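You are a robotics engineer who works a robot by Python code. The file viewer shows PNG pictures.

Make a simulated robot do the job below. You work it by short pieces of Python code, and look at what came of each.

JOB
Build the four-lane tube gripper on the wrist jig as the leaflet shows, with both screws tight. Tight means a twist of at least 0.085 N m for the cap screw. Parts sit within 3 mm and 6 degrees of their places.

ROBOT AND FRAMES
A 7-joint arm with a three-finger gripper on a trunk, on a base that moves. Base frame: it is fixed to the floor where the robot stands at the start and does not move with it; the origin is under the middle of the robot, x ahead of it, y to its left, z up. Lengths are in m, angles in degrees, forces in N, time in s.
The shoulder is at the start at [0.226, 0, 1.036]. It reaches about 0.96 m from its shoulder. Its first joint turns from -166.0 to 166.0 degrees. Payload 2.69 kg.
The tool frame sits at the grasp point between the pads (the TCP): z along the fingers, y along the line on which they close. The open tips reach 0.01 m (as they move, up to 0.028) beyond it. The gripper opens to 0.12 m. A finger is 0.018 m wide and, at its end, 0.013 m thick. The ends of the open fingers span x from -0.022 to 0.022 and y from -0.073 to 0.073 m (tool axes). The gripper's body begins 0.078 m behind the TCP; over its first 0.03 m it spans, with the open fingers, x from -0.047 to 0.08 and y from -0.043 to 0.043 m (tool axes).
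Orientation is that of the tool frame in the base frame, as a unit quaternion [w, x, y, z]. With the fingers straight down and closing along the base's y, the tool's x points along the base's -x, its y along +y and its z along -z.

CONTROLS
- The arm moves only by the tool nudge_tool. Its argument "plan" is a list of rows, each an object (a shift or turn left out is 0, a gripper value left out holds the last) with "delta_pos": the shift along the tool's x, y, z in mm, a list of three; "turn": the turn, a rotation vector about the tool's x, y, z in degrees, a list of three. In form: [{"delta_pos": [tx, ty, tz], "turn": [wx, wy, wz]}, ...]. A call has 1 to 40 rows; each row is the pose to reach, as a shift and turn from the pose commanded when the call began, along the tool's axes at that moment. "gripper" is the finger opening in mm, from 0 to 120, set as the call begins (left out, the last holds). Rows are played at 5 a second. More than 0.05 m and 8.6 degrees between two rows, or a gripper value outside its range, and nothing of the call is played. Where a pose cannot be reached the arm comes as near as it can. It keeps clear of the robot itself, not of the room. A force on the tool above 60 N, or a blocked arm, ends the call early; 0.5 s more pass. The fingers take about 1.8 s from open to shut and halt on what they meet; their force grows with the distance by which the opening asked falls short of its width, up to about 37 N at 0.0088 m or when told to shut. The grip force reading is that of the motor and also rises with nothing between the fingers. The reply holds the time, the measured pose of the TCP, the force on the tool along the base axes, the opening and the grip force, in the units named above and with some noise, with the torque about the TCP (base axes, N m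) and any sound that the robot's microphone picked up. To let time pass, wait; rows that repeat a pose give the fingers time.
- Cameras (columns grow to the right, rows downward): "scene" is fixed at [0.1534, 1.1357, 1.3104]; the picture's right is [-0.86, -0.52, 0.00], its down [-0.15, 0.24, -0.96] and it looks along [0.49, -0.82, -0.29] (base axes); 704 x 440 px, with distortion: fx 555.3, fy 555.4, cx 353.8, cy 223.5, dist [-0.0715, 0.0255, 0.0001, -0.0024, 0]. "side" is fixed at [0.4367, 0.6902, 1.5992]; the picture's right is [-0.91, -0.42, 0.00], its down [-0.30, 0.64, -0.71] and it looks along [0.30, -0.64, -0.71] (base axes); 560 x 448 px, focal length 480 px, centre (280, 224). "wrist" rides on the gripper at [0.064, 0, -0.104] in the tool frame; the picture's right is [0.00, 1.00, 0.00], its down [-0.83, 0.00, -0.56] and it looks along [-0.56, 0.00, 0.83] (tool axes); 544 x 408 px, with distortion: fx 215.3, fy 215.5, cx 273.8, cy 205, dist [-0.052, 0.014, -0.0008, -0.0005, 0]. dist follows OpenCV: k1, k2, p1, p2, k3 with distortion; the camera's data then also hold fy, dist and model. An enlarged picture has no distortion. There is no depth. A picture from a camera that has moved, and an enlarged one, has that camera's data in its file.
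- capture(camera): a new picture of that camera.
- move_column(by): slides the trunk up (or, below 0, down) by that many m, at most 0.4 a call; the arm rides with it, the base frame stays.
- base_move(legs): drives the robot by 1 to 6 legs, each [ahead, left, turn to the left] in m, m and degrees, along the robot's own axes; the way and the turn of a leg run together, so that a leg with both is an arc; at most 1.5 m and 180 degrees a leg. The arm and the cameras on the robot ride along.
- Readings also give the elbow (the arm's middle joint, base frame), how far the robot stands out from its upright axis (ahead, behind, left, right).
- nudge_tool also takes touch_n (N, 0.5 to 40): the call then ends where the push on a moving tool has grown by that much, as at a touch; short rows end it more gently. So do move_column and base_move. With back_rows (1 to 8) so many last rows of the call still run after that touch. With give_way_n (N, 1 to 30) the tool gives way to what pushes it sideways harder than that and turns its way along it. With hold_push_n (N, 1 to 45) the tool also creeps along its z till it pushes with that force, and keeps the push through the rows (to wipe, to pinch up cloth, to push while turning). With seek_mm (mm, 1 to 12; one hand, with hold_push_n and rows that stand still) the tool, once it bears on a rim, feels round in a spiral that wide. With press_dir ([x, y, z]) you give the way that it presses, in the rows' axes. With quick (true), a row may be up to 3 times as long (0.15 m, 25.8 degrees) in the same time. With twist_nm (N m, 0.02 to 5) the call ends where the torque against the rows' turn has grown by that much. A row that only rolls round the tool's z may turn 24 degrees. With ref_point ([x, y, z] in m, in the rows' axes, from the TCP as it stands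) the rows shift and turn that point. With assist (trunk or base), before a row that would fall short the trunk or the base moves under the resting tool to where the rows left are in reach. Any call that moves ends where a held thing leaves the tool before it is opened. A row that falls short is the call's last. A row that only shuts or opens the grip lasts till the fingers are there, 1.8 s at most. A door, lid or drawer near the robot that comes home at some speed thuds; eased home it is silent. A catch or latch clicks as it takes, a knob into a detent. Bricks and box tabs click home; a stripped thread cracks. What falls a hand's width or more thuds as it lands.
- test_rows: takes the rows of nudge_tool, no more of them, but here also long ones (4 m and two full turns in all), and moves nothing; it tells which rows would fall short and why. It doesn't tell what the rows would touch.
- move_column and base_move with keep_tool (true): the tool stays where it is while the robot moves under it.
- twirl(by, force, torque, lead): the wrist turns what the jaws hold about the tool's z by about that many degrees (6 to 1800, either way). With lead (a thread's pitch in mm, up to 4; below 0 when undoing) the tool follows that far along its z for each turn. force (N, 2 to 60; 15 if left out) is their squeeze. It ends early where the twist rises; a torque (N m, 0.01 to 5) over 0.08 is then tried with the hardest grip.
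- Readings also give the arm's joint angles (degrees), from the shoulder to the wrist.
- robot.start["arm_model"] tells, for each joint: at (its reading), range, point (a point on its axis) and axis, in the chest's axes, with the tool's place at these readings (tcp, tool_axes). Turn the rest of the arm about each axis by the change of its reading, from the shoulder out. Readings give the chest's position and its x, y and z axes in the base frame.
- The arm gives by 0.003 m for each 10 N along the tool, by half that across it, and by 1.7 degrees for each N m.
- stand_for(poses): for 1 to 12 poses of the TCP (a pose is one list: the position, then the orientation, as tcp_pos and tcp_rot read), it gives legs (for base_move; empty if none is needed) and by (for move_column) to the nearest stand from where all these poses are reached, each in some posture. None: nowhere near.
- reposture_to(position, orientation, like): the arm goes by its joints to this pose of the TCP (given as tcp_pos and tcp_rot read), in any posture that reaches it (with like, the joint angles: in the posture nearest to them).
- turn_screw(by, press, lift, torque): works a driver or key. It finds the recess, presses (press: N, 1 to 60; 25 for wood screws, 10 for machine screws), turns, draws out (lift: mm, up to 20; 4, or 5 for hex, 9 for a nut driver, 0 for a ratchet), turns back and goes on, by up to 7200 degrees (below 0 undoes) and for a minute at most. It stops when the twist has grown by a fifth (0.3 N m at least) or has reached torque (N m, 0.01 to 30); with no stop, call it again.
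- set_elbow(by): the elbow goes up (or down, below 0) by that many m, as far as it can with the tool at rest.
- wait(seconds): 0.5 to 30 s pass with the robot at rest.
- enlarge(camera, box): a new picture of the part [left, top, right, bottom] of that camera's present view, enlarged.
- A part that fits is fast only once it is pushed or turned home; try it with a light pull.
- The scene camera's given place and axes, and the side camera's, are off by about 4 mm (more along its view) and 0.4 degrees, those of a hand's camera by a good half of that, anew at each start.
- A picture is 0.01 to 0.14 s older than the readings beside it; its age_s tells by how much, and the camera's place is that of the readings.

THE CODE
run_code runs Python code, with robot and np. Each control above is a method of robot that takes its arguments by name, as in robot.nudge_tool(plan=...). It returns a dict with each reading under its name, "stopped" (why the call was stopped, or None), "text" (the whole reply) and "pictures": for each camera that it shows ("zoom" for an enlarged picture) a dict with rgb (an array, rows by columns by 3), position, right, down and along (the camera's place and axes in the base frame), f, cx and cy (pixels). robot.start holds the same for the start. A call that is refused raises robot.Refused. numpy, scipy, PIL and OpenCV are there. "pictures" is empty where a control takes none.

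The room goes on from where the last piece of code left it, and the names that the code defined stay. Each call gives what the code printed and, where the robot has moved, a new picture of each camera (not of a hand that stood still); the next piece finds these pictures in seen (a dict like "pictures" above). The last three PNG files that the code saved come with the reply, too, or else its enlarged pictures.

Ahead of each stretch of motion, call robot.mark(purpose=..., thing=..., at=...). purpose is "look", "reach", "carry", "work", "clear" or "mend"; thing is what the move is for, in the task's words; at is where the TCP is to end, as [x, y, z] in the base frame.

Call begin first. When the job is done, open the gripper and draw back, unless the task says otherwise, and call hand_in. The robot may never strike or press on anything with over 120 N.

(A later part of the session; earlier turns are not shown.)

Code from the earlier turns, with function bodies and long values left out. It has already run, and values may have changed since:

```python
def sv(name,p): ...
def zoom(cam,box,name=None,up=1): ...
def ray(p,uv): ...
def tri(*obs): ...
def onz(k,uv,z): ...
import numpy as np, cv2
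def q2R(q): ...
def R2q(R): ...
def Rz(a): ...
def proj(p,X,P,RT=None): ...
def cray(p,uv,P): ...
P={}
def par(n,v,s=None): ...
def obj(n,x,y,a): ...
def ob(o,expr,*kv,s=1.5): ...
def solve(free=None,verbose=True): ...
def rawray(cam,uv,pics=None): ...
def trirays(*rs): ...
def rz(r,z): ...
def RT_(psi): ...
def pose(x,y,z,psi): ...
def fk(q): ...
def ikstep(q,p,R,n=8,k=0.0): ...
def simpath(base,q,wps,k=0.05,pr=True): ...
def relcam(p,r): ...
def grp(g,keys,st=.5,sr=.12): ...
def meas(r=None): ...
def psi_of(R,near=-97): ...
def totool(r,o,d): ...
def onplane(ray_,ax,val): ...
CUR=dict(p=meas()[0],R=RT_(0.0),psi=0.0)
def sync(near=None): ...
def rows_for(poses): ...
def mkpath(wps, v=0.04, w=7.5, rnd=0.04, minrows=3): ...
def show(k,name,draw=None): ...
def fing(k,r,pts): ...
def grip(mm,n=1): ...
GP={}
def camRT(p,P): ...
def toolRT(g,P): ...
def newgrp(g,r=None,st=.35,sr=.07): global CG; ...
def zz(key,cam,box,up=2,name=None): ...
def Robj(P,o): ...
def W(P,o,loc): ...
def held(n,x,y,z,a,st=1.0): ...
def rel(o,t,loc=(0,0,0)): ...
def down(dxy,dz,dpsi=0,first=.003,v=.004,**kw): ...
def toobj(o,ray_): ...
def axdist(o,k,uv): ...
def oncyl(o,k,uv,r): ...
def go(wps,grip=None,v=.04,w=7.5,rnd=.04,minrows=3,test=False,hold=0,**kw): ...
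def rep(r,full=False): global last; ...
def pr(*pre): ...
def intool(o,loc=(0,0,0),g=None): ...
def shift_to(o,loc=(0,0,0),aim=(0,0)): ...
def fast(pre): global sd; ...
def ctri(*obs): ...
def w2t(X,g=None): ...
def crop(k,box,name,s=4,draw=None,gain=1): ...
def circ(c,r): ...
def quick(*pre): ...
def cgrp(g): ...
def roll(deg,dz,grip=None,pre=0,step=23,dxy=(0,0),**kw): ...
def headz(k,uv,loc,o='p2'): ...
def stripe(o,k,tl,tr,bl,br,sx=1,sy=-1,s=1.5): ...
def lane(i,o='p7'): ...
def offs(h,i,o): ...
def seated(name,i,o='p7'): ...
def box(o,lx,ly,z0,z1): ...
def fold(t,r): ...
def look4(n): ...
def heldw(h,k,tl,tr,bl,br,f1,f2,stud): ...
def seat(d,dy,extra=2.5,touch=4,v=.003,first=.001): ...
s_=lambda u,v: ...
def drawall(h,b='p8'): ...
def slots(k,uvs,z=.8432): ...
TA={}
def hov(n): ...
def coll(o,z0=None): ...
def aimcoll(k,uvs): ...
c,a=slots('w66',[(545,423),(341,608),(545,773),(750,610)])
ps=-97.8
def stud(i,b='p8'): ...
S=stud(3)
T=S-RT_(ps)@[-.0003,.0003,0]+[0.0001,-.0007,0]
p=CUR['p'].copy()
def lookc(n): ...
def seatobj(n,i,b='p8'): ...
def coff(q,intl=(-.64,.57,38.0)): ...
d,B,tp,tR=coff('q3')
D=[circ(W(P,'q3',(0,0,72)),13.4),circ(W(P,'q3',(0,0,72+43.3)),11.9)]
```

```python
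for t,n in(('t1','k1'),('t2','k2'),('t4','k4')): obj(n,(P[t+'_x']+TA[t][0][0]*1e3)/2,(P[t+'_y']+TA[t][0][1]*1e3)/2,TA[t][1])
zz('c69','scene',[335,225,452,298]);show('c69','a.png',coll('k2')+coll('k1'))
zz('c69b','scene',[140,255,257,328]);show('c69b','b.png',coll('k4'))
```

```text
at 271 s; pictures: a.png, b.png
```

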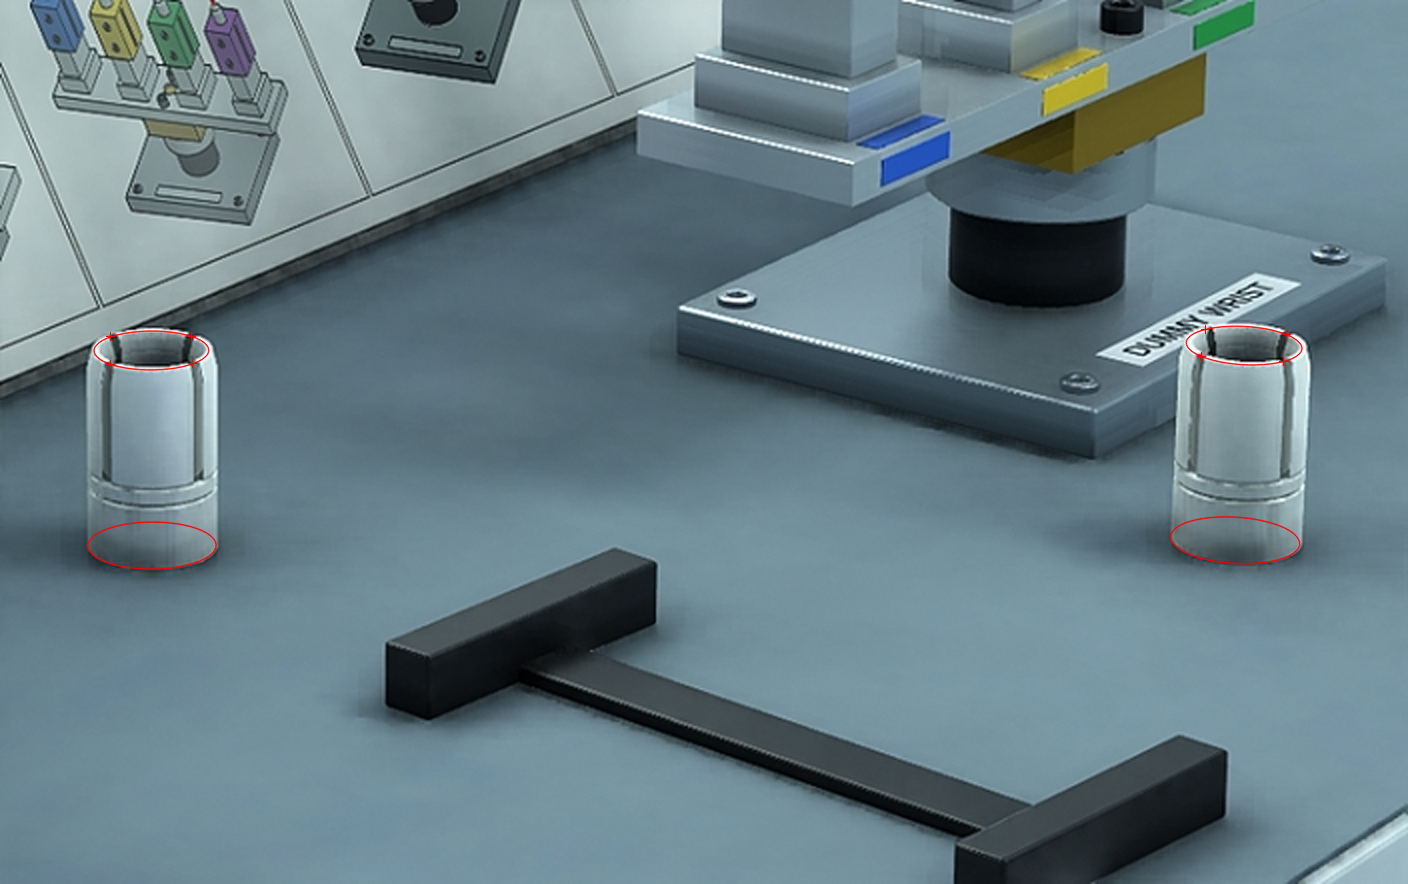

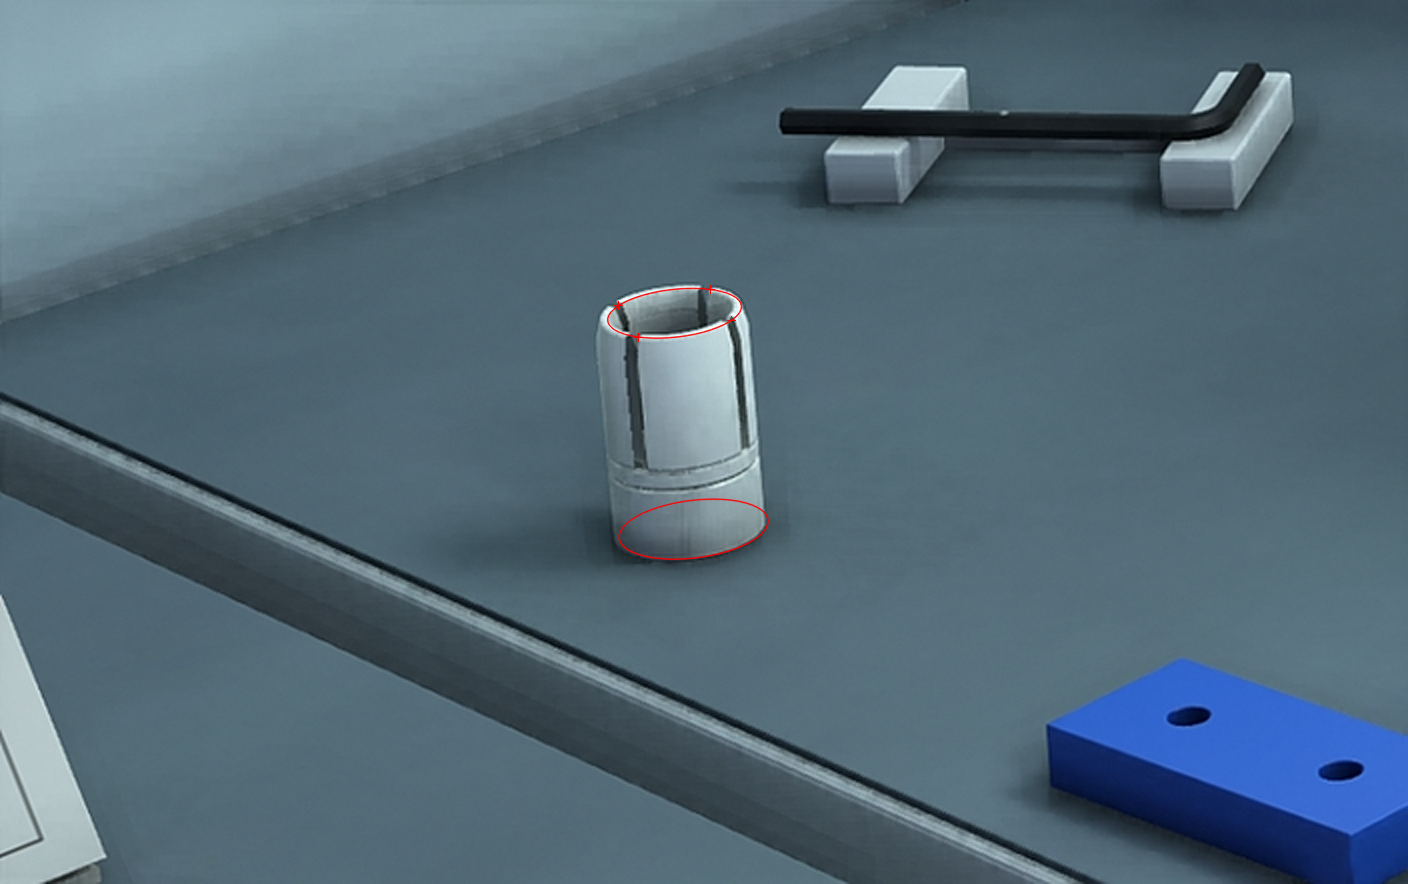

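```python
p=CUR['p'].copy()
ps=P['k2_a']-90
T=np.array([P['k2_x'],P['k2_y']])*1e-3-(RT_(ps)@[-.0005,.0003,0])[:2]
wp=[(p[0],p[1],1.04,CUR['psi']),(.66,-.185,1.025,-107),(T[0],T[1],.96,ps),(T[0],T[1],.885,ps)]
go(wp,v=.035,rnd=.02,test=True)
robot.mark(purpose='clear',thing='collet tip',at=[p[0],p[1],1.035])
r=grip(44)
robot.mark(purpose='reach',thing='collet tip',at=[T[0],T[1],.838])
r=go(wp,v=.035,rnd=.02,hold=2)
hov(70);show('w70','a.png',coll('k2'))
zz('s70','side',[272,100,365,174.4]);show('s70','b.png',drawall(None))
```

```text
13 every row is in reach
t 272.2 pos [ 0.7271 -0.2819  0.9848] psi -97.87 zaxis [0.0015 0.0013] F [0.4, 0.6, -0.6] T [0.04, 0.0, 0.02] open 0.0438 gf 0.1 
  q [9.2, 107.2, 80.7, 82.5, -106.2, -101.2, 3.1] elbow [0.7233, 0.0702, 1.1425]
  >> mean force: [0.32, -0.2, 0.25]
t 275.3 pos [ 0.6494 -0.0874  0.8854] psi -114.24 zaxis [-0.0016  0.0061] F [-0.1, -0.5, 0.6] T [0.01, -0.01, -0.02] open 0.0438 gf 0.1 
  q [-22.1, 99.1, 78.7, 129.5, -104.3, -93.2, 5.6] elbow [0.7348, 0.2601, 1.0949]
  >> mean force: [0.08, 0.34, -0.28]
  rows 15 cmd [ 0.6501 -0.0874  0.885 ] -114.43 meas-cmd mm [-0.6847 -0.0282  0.4   ]
at 275 s; pictures: scene, wrist, side, a.png, b.png
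```

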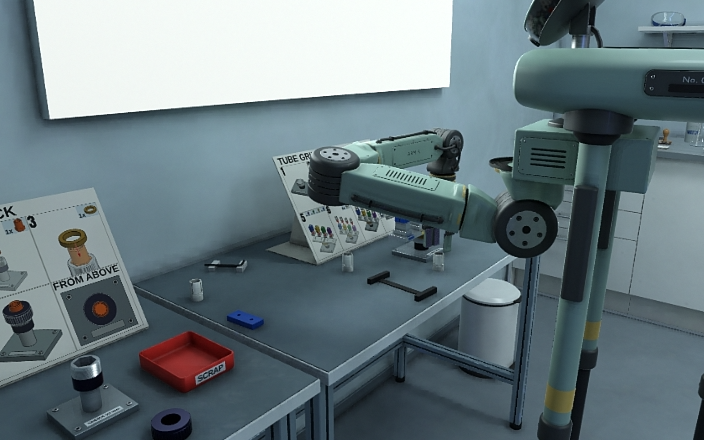

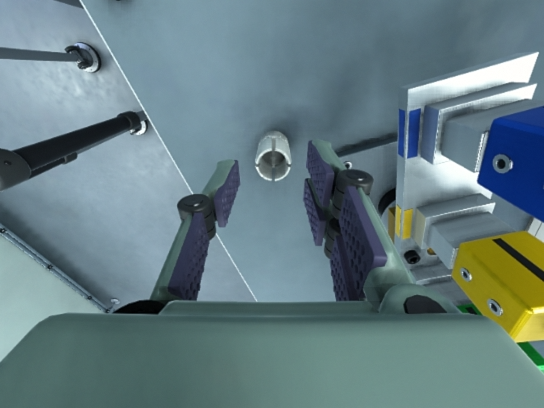

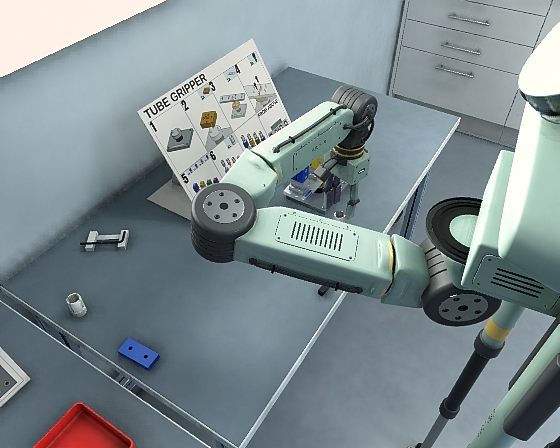

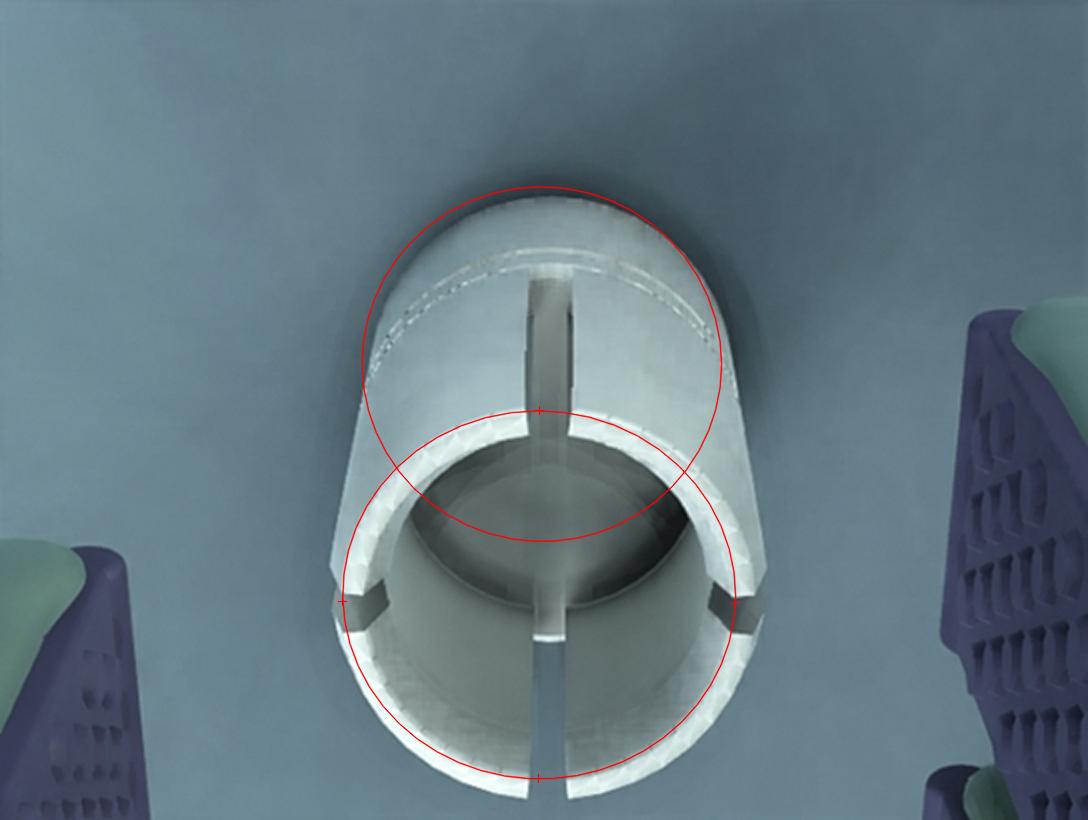

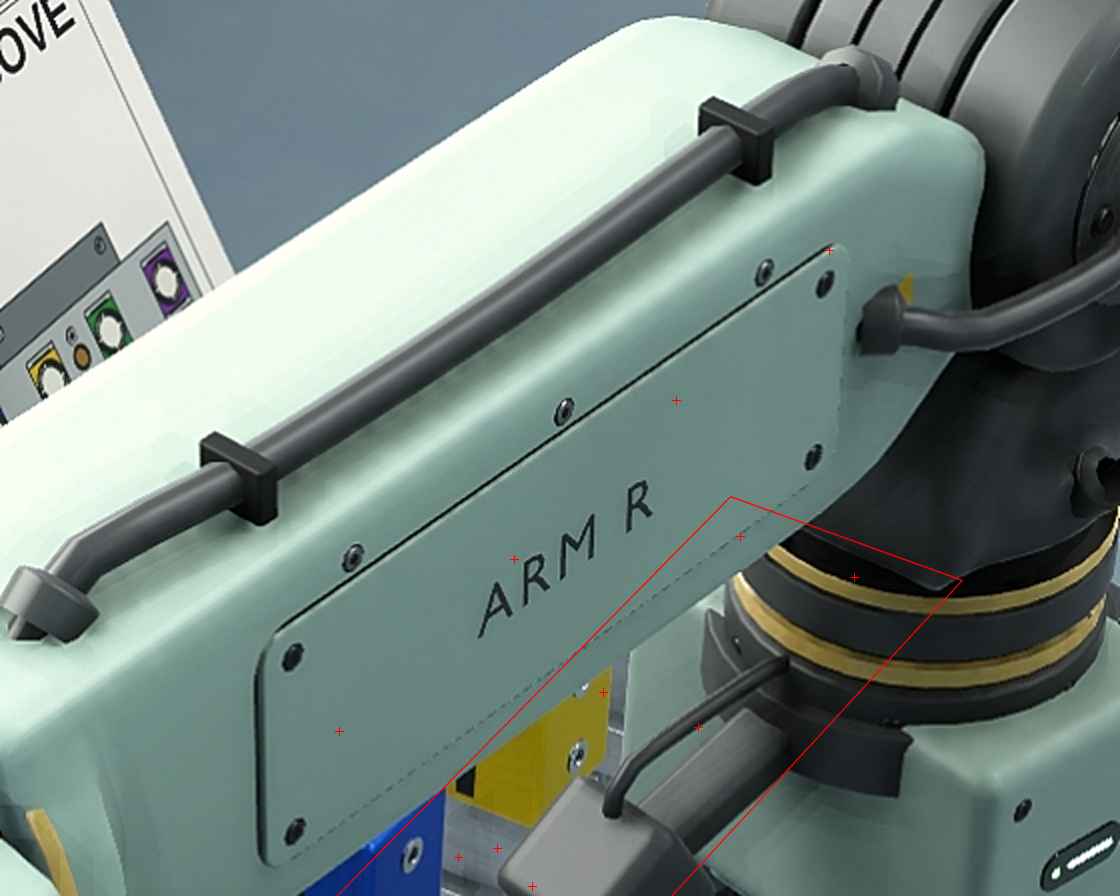

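```python
d,da=aimcoll('w70',[(549,421),(353,613),(548,789),(743,615)])
p=CUR['p'].copy()
r=go([(p[0]+d[0],p[1]+d[1],.868,CUR['psi']+da),(p[0]+d[0],p[1]+d[1],.838,CUR['psi']+da)],v=.016,rnd=.01)
r=grip(15)
cgrp('g71');zz('w71','wrist',[215,135,330,221.25],name='a.png')
```

```text
w70 centre [650.4 -88.9 843.2] r [12.  11.9 11.9 11.9] yaw -24.4 [  65.6  155.7 -114.3  -24.7]
in tool [-1.2629  0.8813 41.8   ] shift [ 0.2138 -0.9351  0.    ] dyaw -0.010175812155864605
t 276.8 pos [ 0.6499 -0.0873  0.8392] psi -114.24 zaxis [-0.0016  0.0061] F [-1.0, -0.3, -1.0] T [0.0, -0.02, -0.01] open 0.0438 gf 0.1 
  q [-22.0, 96.4, 85.2, 130.8, -98.1, -89.8, 5.2] elbow [0.7363, 0.2621, 1.0713]
  rows 6 cmd [ 0.6503 -0.0883  0.838 ] -114.44 meas-cmd mm [-0.3984  1.0069  1.2   ]
t 277.8 pos [ 0.6498 -0.0873  0.8392] psi -114.34 zaxis [-0.0016  0.0061] F [0.9, -0.1, 0.3] T [0.03, 0.04, 0.02] open 0.0258 gf 34.0 
  q [-22.0, 96.4, 85.2, 130.8, -98.1, -89.8, 5.2] elbow [0.7363, 0.2621, 1.0713]
  >> mean force: [0.21, 0.2, 0.07]
at 278 s; pictures: scene, wrist, side, a.png
```

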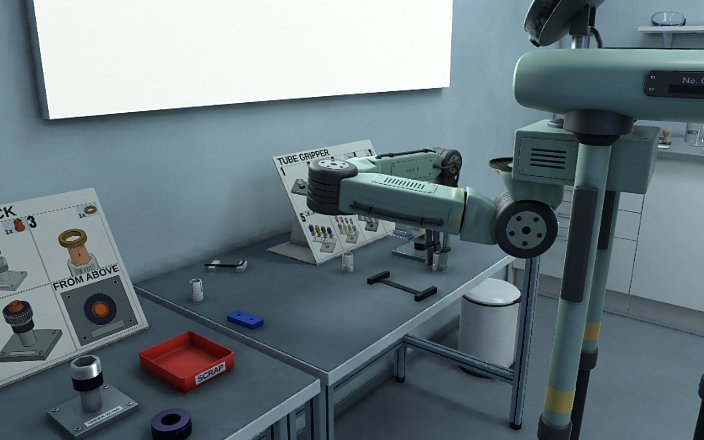

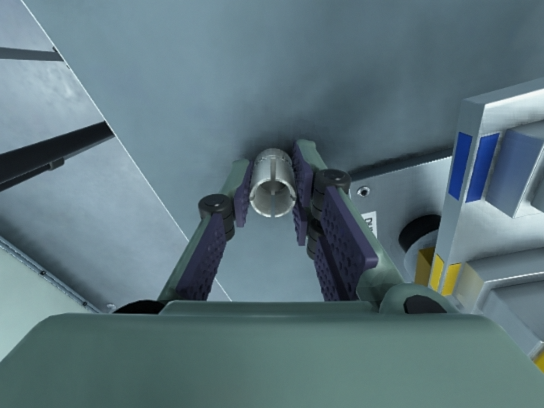

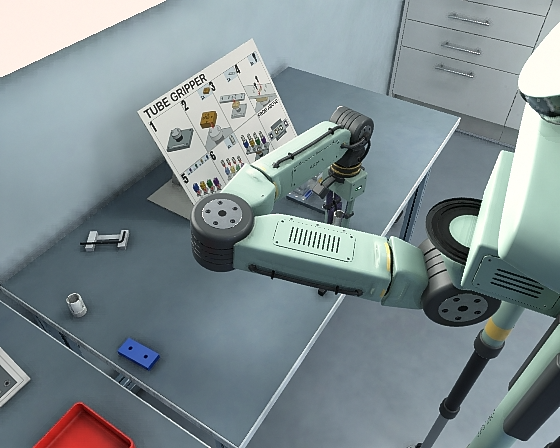

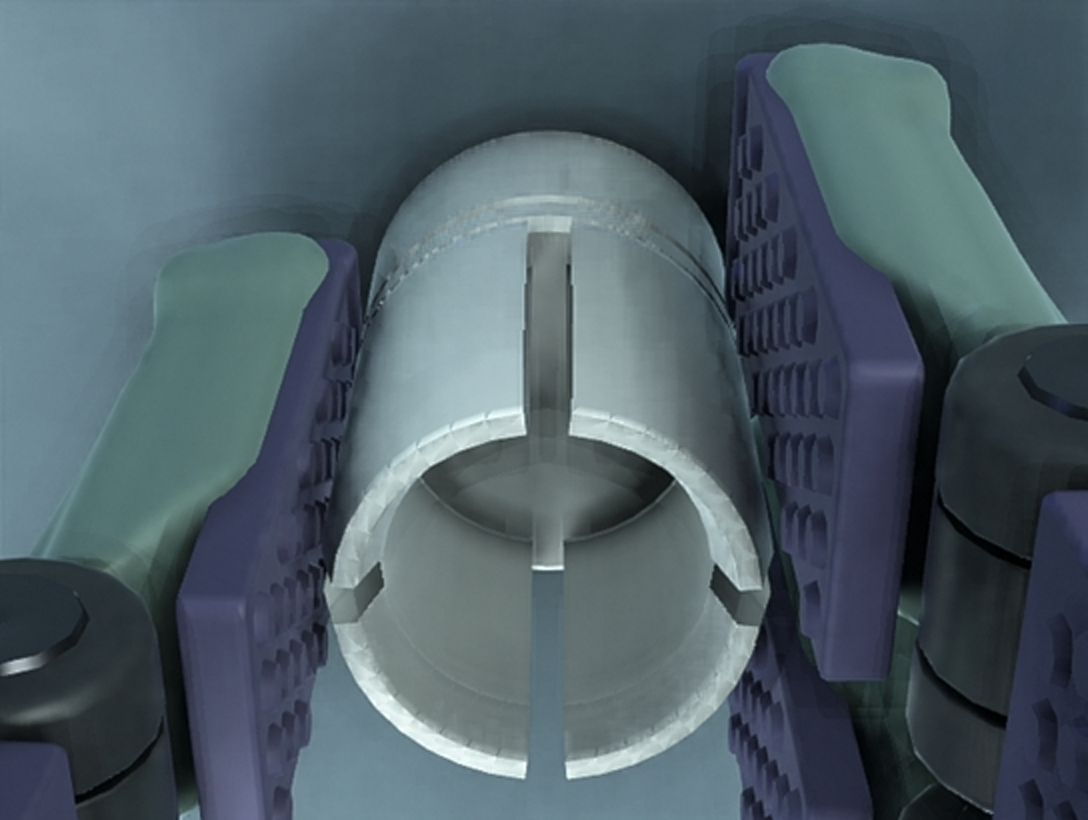

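```python
ps=-97.85
S=stud(2)
T=S-RT_(ps)@[-.00064,.00057,0]+[-.0002,-.0005,0]
robot.mark(purpose='carry',thing='collet tip',at=[T[0],T[1],.986])
p=CUR['p'].copy()
r=go([(p[0],p[1],.90,CUR['psi']),(.662,-.15,1.01,-107),(T[0],T[1],1.03,ps),(T[0],T[1],1.0015,ps)],v=.032,rnd=.02,hold=3)
lookc(72)
show('w72','a.png');show('v72','b.png',drawall(None));show('s72','c.png',drawall(None))
```

```text
t 281.1 pos [ 0.7369 -0.2176  1.0008] psi -97.87 zaxis [0.0002 0.0028] F [0.8, 0.0, 0.3] T [0.01, -0.01, 0.03] open 0.0258 gf 37.2 
  q [-1.5, 109.6, 78.0, 91.4, -110.3, -100.9, 4.0] elbow [0.7259, 0.1337, 1.1551]
  >> mean force: [0.12, 0.38, -0.09]
  rows 16 cmd [ 0.7368 -0.2175  1.0015] -97.85 meas-cmd mm [ 0.0984 -0.0718 -0.7   ]
at 281 s; pictures: scene, wrist, side, a.png, b.png, c.png
```

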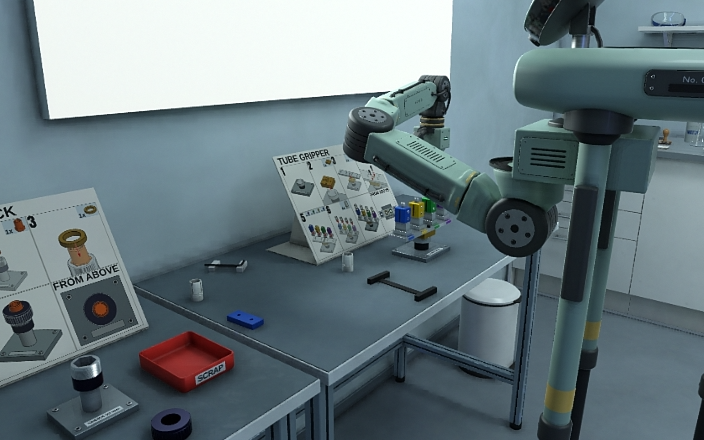

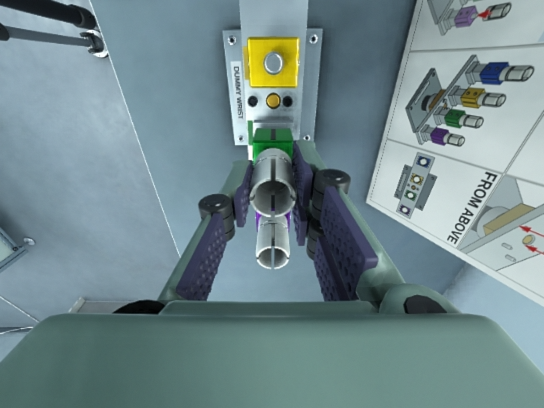

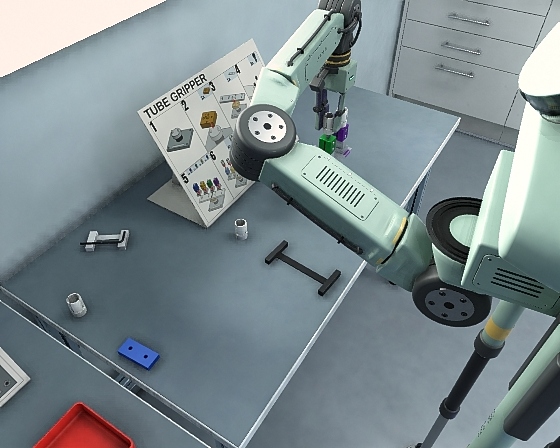

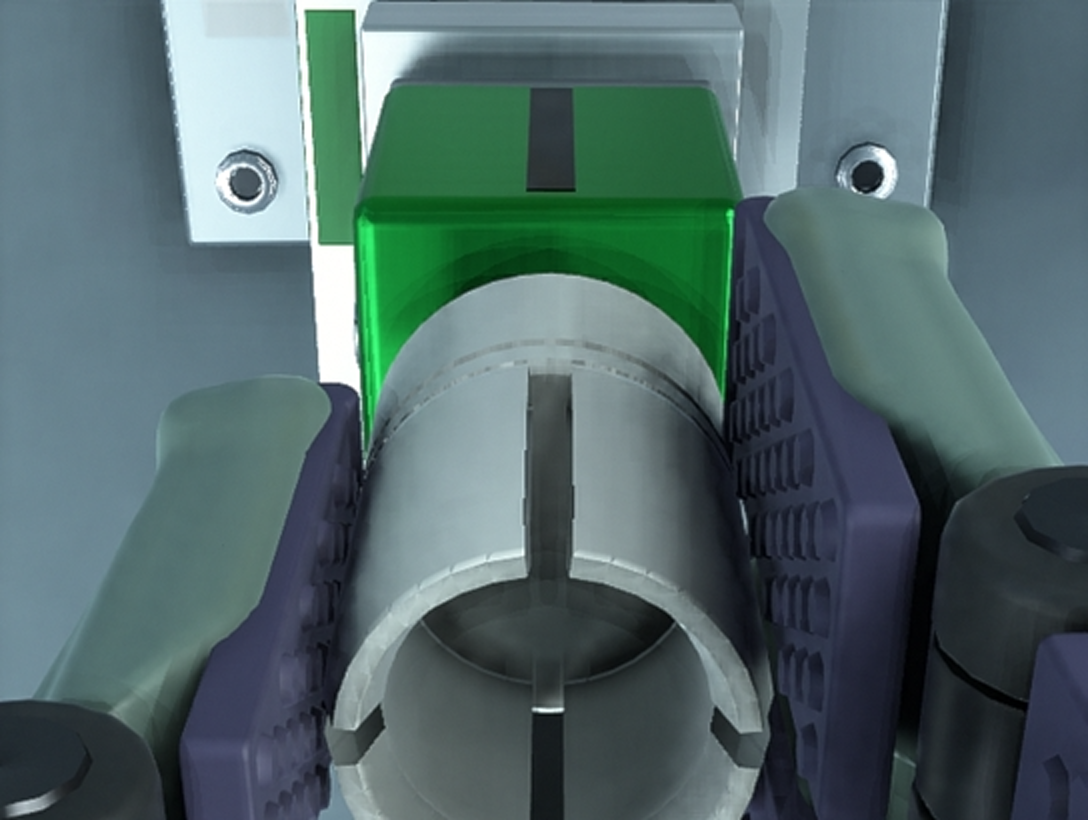

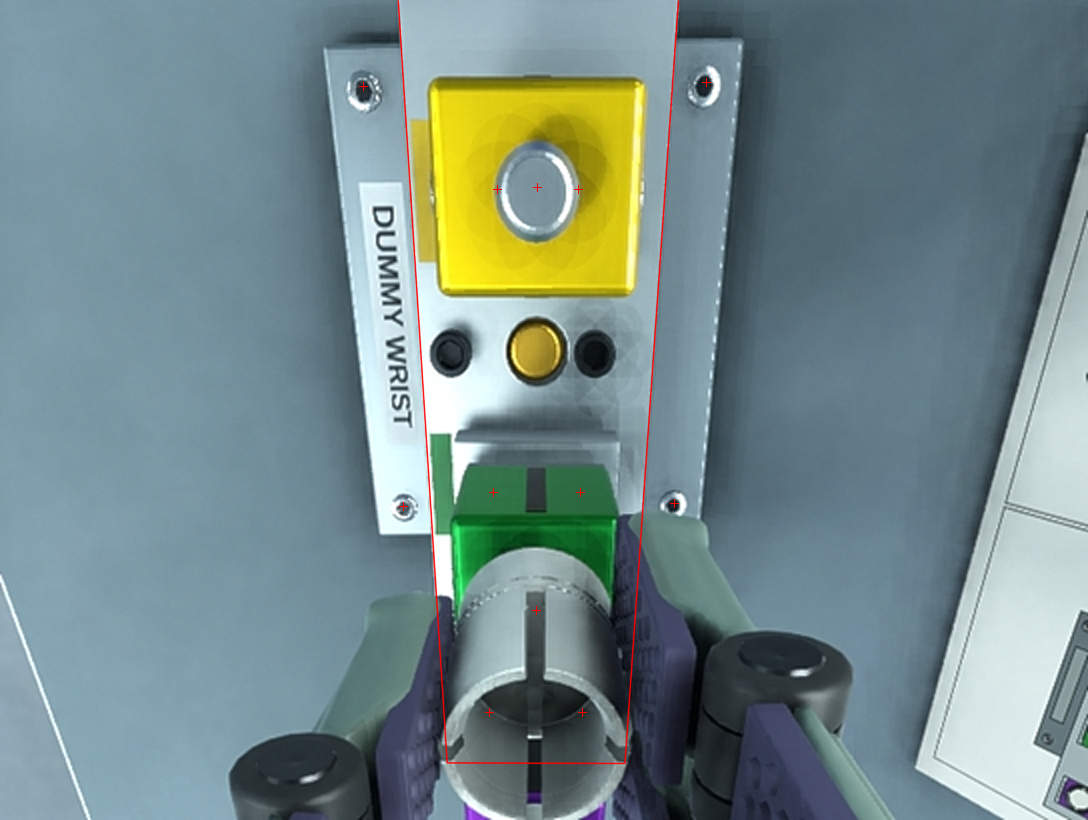

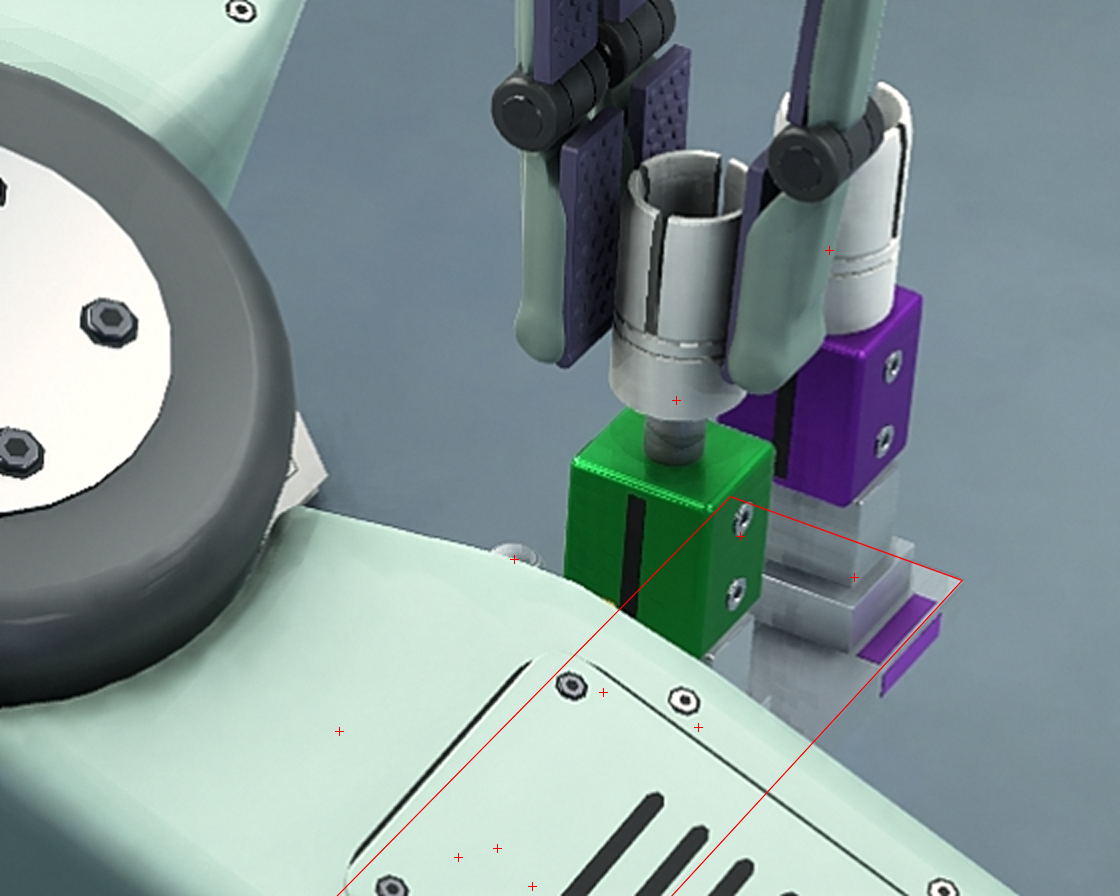

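```python
stripe('q2','w72',(527,190),(576,191),(530,88),(573,89),sx=-1)
ob('q2','(fL,-fW,fH)',('w72',(362,29)));ob('q2','(-fL,-fW,fH)',('w72',(743,30)))
stripe('q2','s72',(628,494),(646,499),None,None)
ob('jig','((jL-jS),-(jW-jS),jSz)',('w72',(246,180)));ob('jig','((jL-jS),(jW-jS),jSz)',('w72',(867,174)))
ob('jig','(-(jL-jS),-(jW-jS),jSz)',('v72',(364,91)));ob('jig','(-(jL-jS),(jW-jS),jSz)',('v72',(705,86)))
quick('q2_','g72_')
d,B,tp,tR=coff('q2',(-.64,.6,38.5))
assert np.hypot(d[0],d[1])<1.5
r=seat(d,0,extra=6,touch=10,first=.002)
lookc(73)
D=[circ(W(P,'q2',(0,0,72)),13.4),circ(W(P,'q2',(0,0,72+43.3)),11.9)]
show('x73','a.png');show('s73','b.png',D);show('c73','c.png',drawall(None))
```

```text
rms 0.5099416961689283
q2_x=737.47(0.14)  q2_y=-218.08(0.16)  q2_a=-187.78(0.28)  q2_z=75.89(0.13)  g72_t0=0.05(0.22)  g72_r0=0.05(0.08)  g72_t1=0.65(0.27)  g72_r1=-0.00(0.07)  g72_t2=0.85(0.45)  g72_r2=0.00(0.09)
stud in tool [-1.1405  0.7777 43.0476] collet bottom minus seat [-0.1078  0.5163 15.9708] yaw -0.06661391216670154
t 283.6 pos [ 0.7365 -0.2174  0.9865] psi -98.03 zaxis [0.0017 0.0041] F [0.3, 0.6, 0.1] T [0.03, 0.0, -0.01] open 0.0258 gf 36.7 
  q [-1.8, 108.8, 79.3, 92.7, -109.6, -99.4, 3.6] elbow [0.7304, 0.1356, 1.1498]
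  >> heard: snap
  >> stopped in row 10: the force on the tool changed by as much as was asked; the commanded pose now lies on the row's line, as far along as the tool got
  rows 10 cmd [ 0.7369 -0.218   0.9865] -97.85 meas-cmd mm [-0.4093  0.6445  0.0243]
travel 14.29999999999987 expected 15.97076692295274
at 284 s; pictures: scene, wrist, side, a.png, b.png, c.png
```

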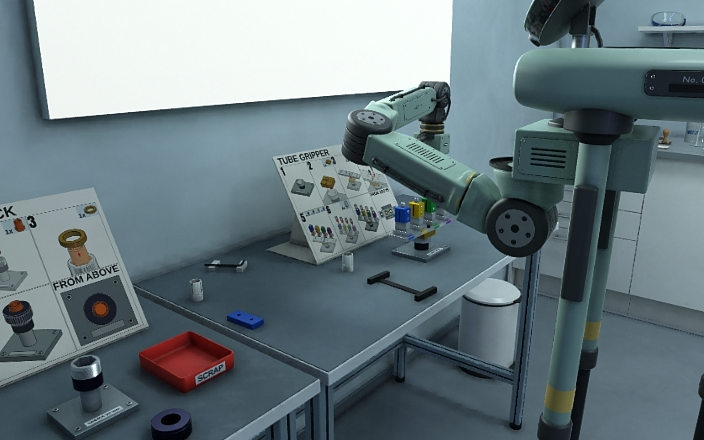

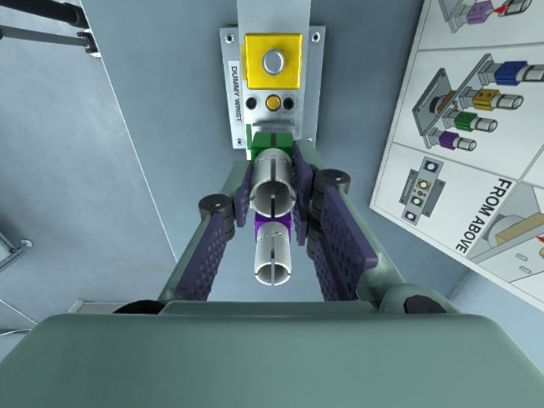

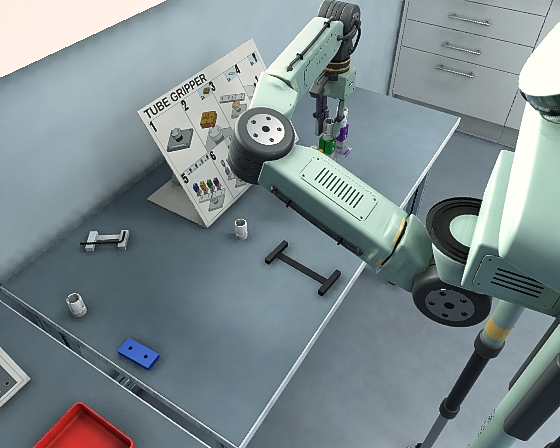

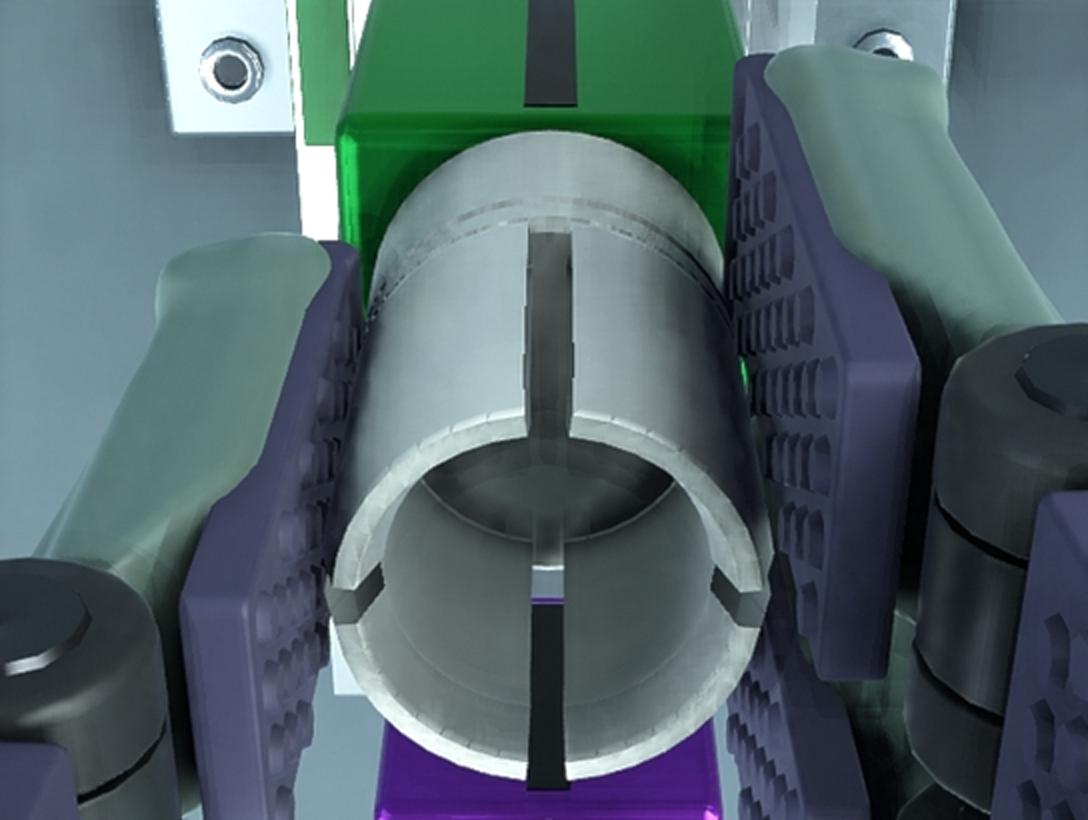

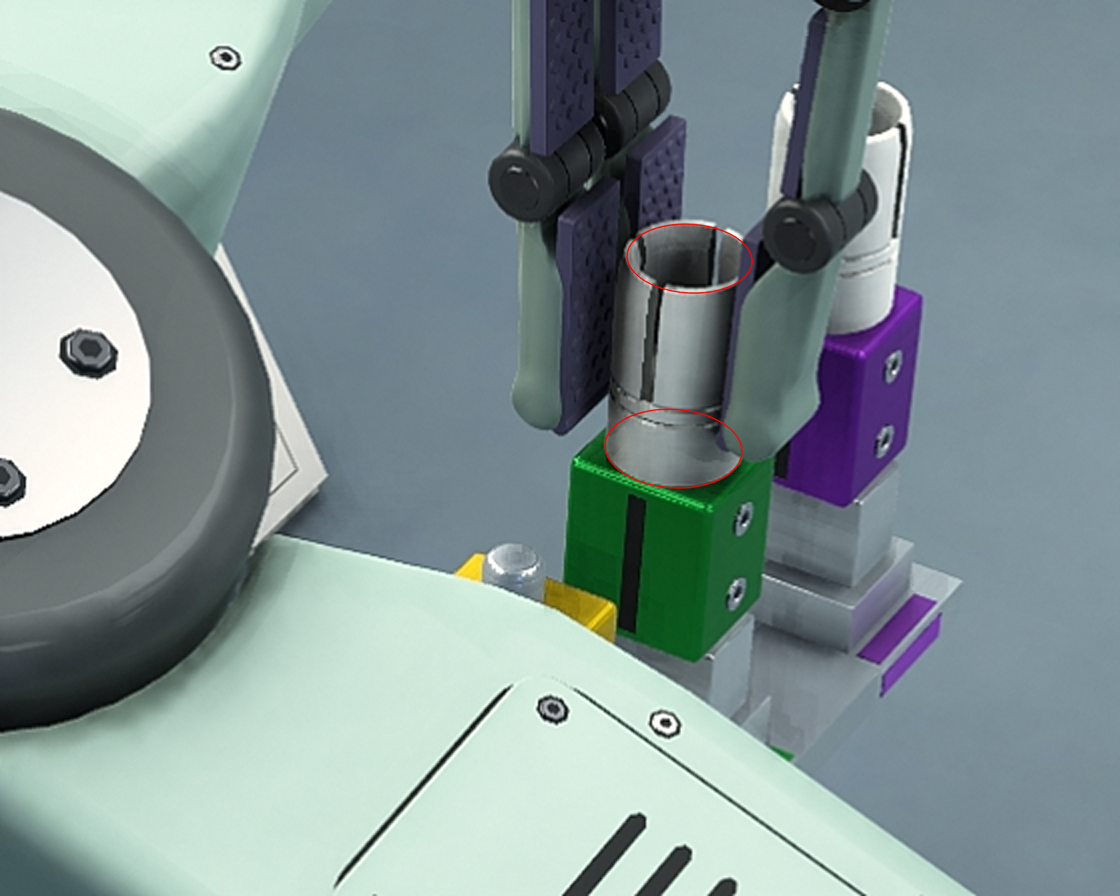

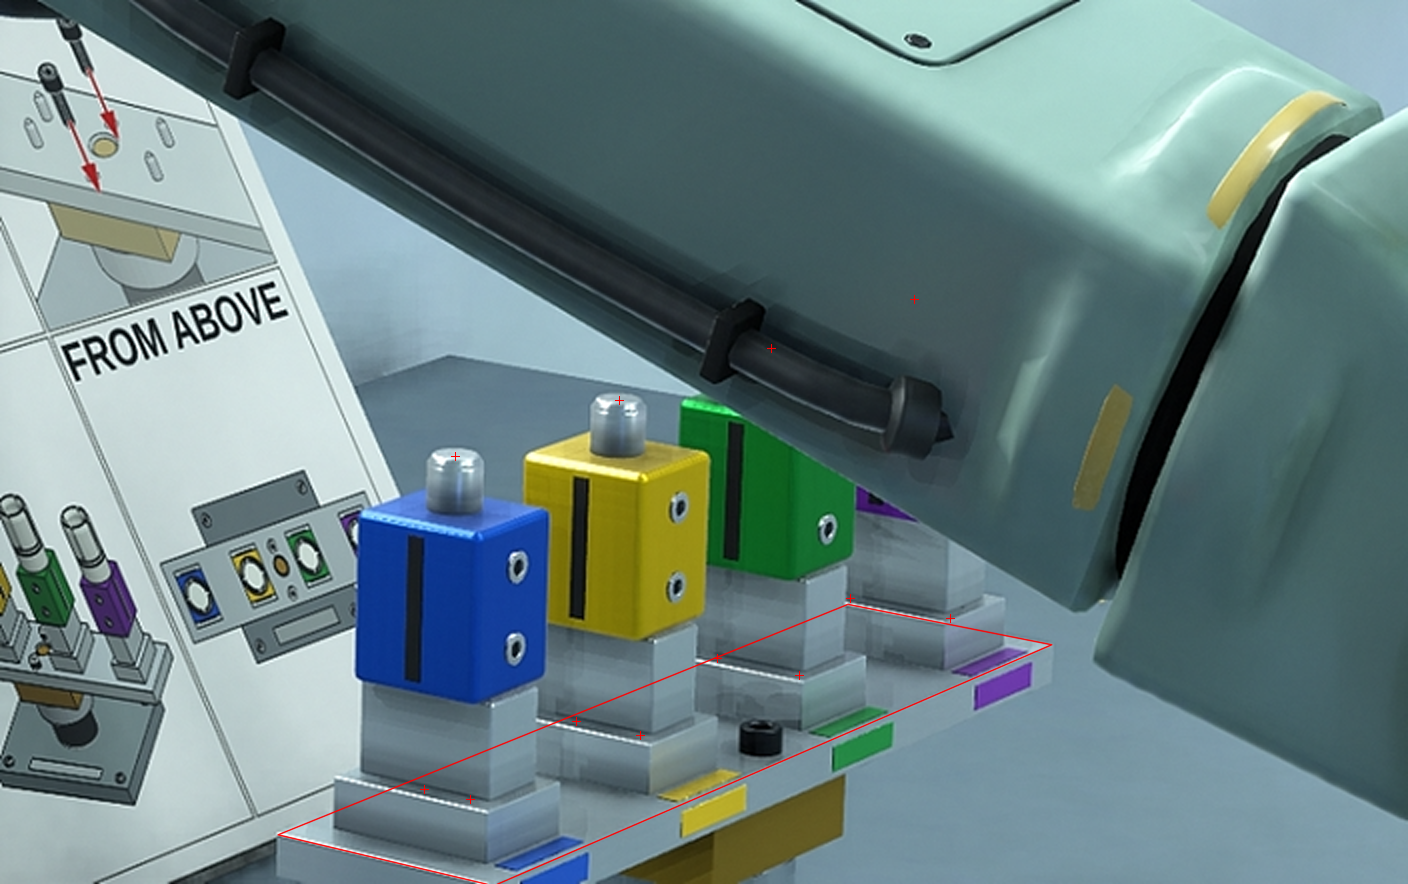

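```python
p=CUR['p'].copy()
ps=P['k1_a']-90
T=np.array([P['k1_x'],P['k1_y']])*1e-3-(RT_(ps)@[-.0005,.0003,0])[:2]
wp=[(p[0],p[1],1.04,CUR['psi']),(.805,-.055,1.025,-101),(T[0],T[1],.95,ps),(T[0],T[1],.885,ps)]
go(wp,v=.035,rnd=.02,test=True)
robot.mark(purpose='clear',thing='collet tip',at=[p[0],p[1],1.035])
r=grip(44)
robot.mark(purpose='reach',thing='collet tip',at=[T[0],T[1],.838])
r=go(wp,v=.035,rnd=.02,hold=2)
hov(74);show('w74','a.png',coll('k1'))
zz('s74','side',[272,100,365,174.4]);show('s74','b.png',drawall(None))
```

```text
15 every row is in reach
t 284.4 pos [ 0.7366 -0.2188  0.9854] psi -98.03 zaxis [0.0017 0.0041] F [-0.9, -0.5, -0.2] T [-0.02, 0.0, -0.01] open 0.0442 gf 0.0 
  q [-1.7, 108.7, 79.5, 92.6, -109.5, -99.3, 3.7] elbow [0.7304, 0.1362, 1.1524]
  >> mean force: [0.44, 0.23, 0.34]
t 287.8 pos [0.8417 0.0346 0.8869] psi -102.59 zaxis [0. 0.] F [-0.4, -0.5, 0.4] T [0.01, 0.0, -0.01] open 0.0442 gf 0.1 
  q [-39.2, 97.0, 81.9, 108.6, -99.3, -95.4, 32.2] elbow [0.687, 0.3587, 1.0823]
  >> mean force: [-0.1, 0.34, 0.1]
  rows 17 cmd [0.8425 0.033  0.885 ] -102.94 meas-cmd mm [-0.7579  1.577   1.9   ]
at 288 s; pictures: scene, wrist, side, a.png, b.png
```

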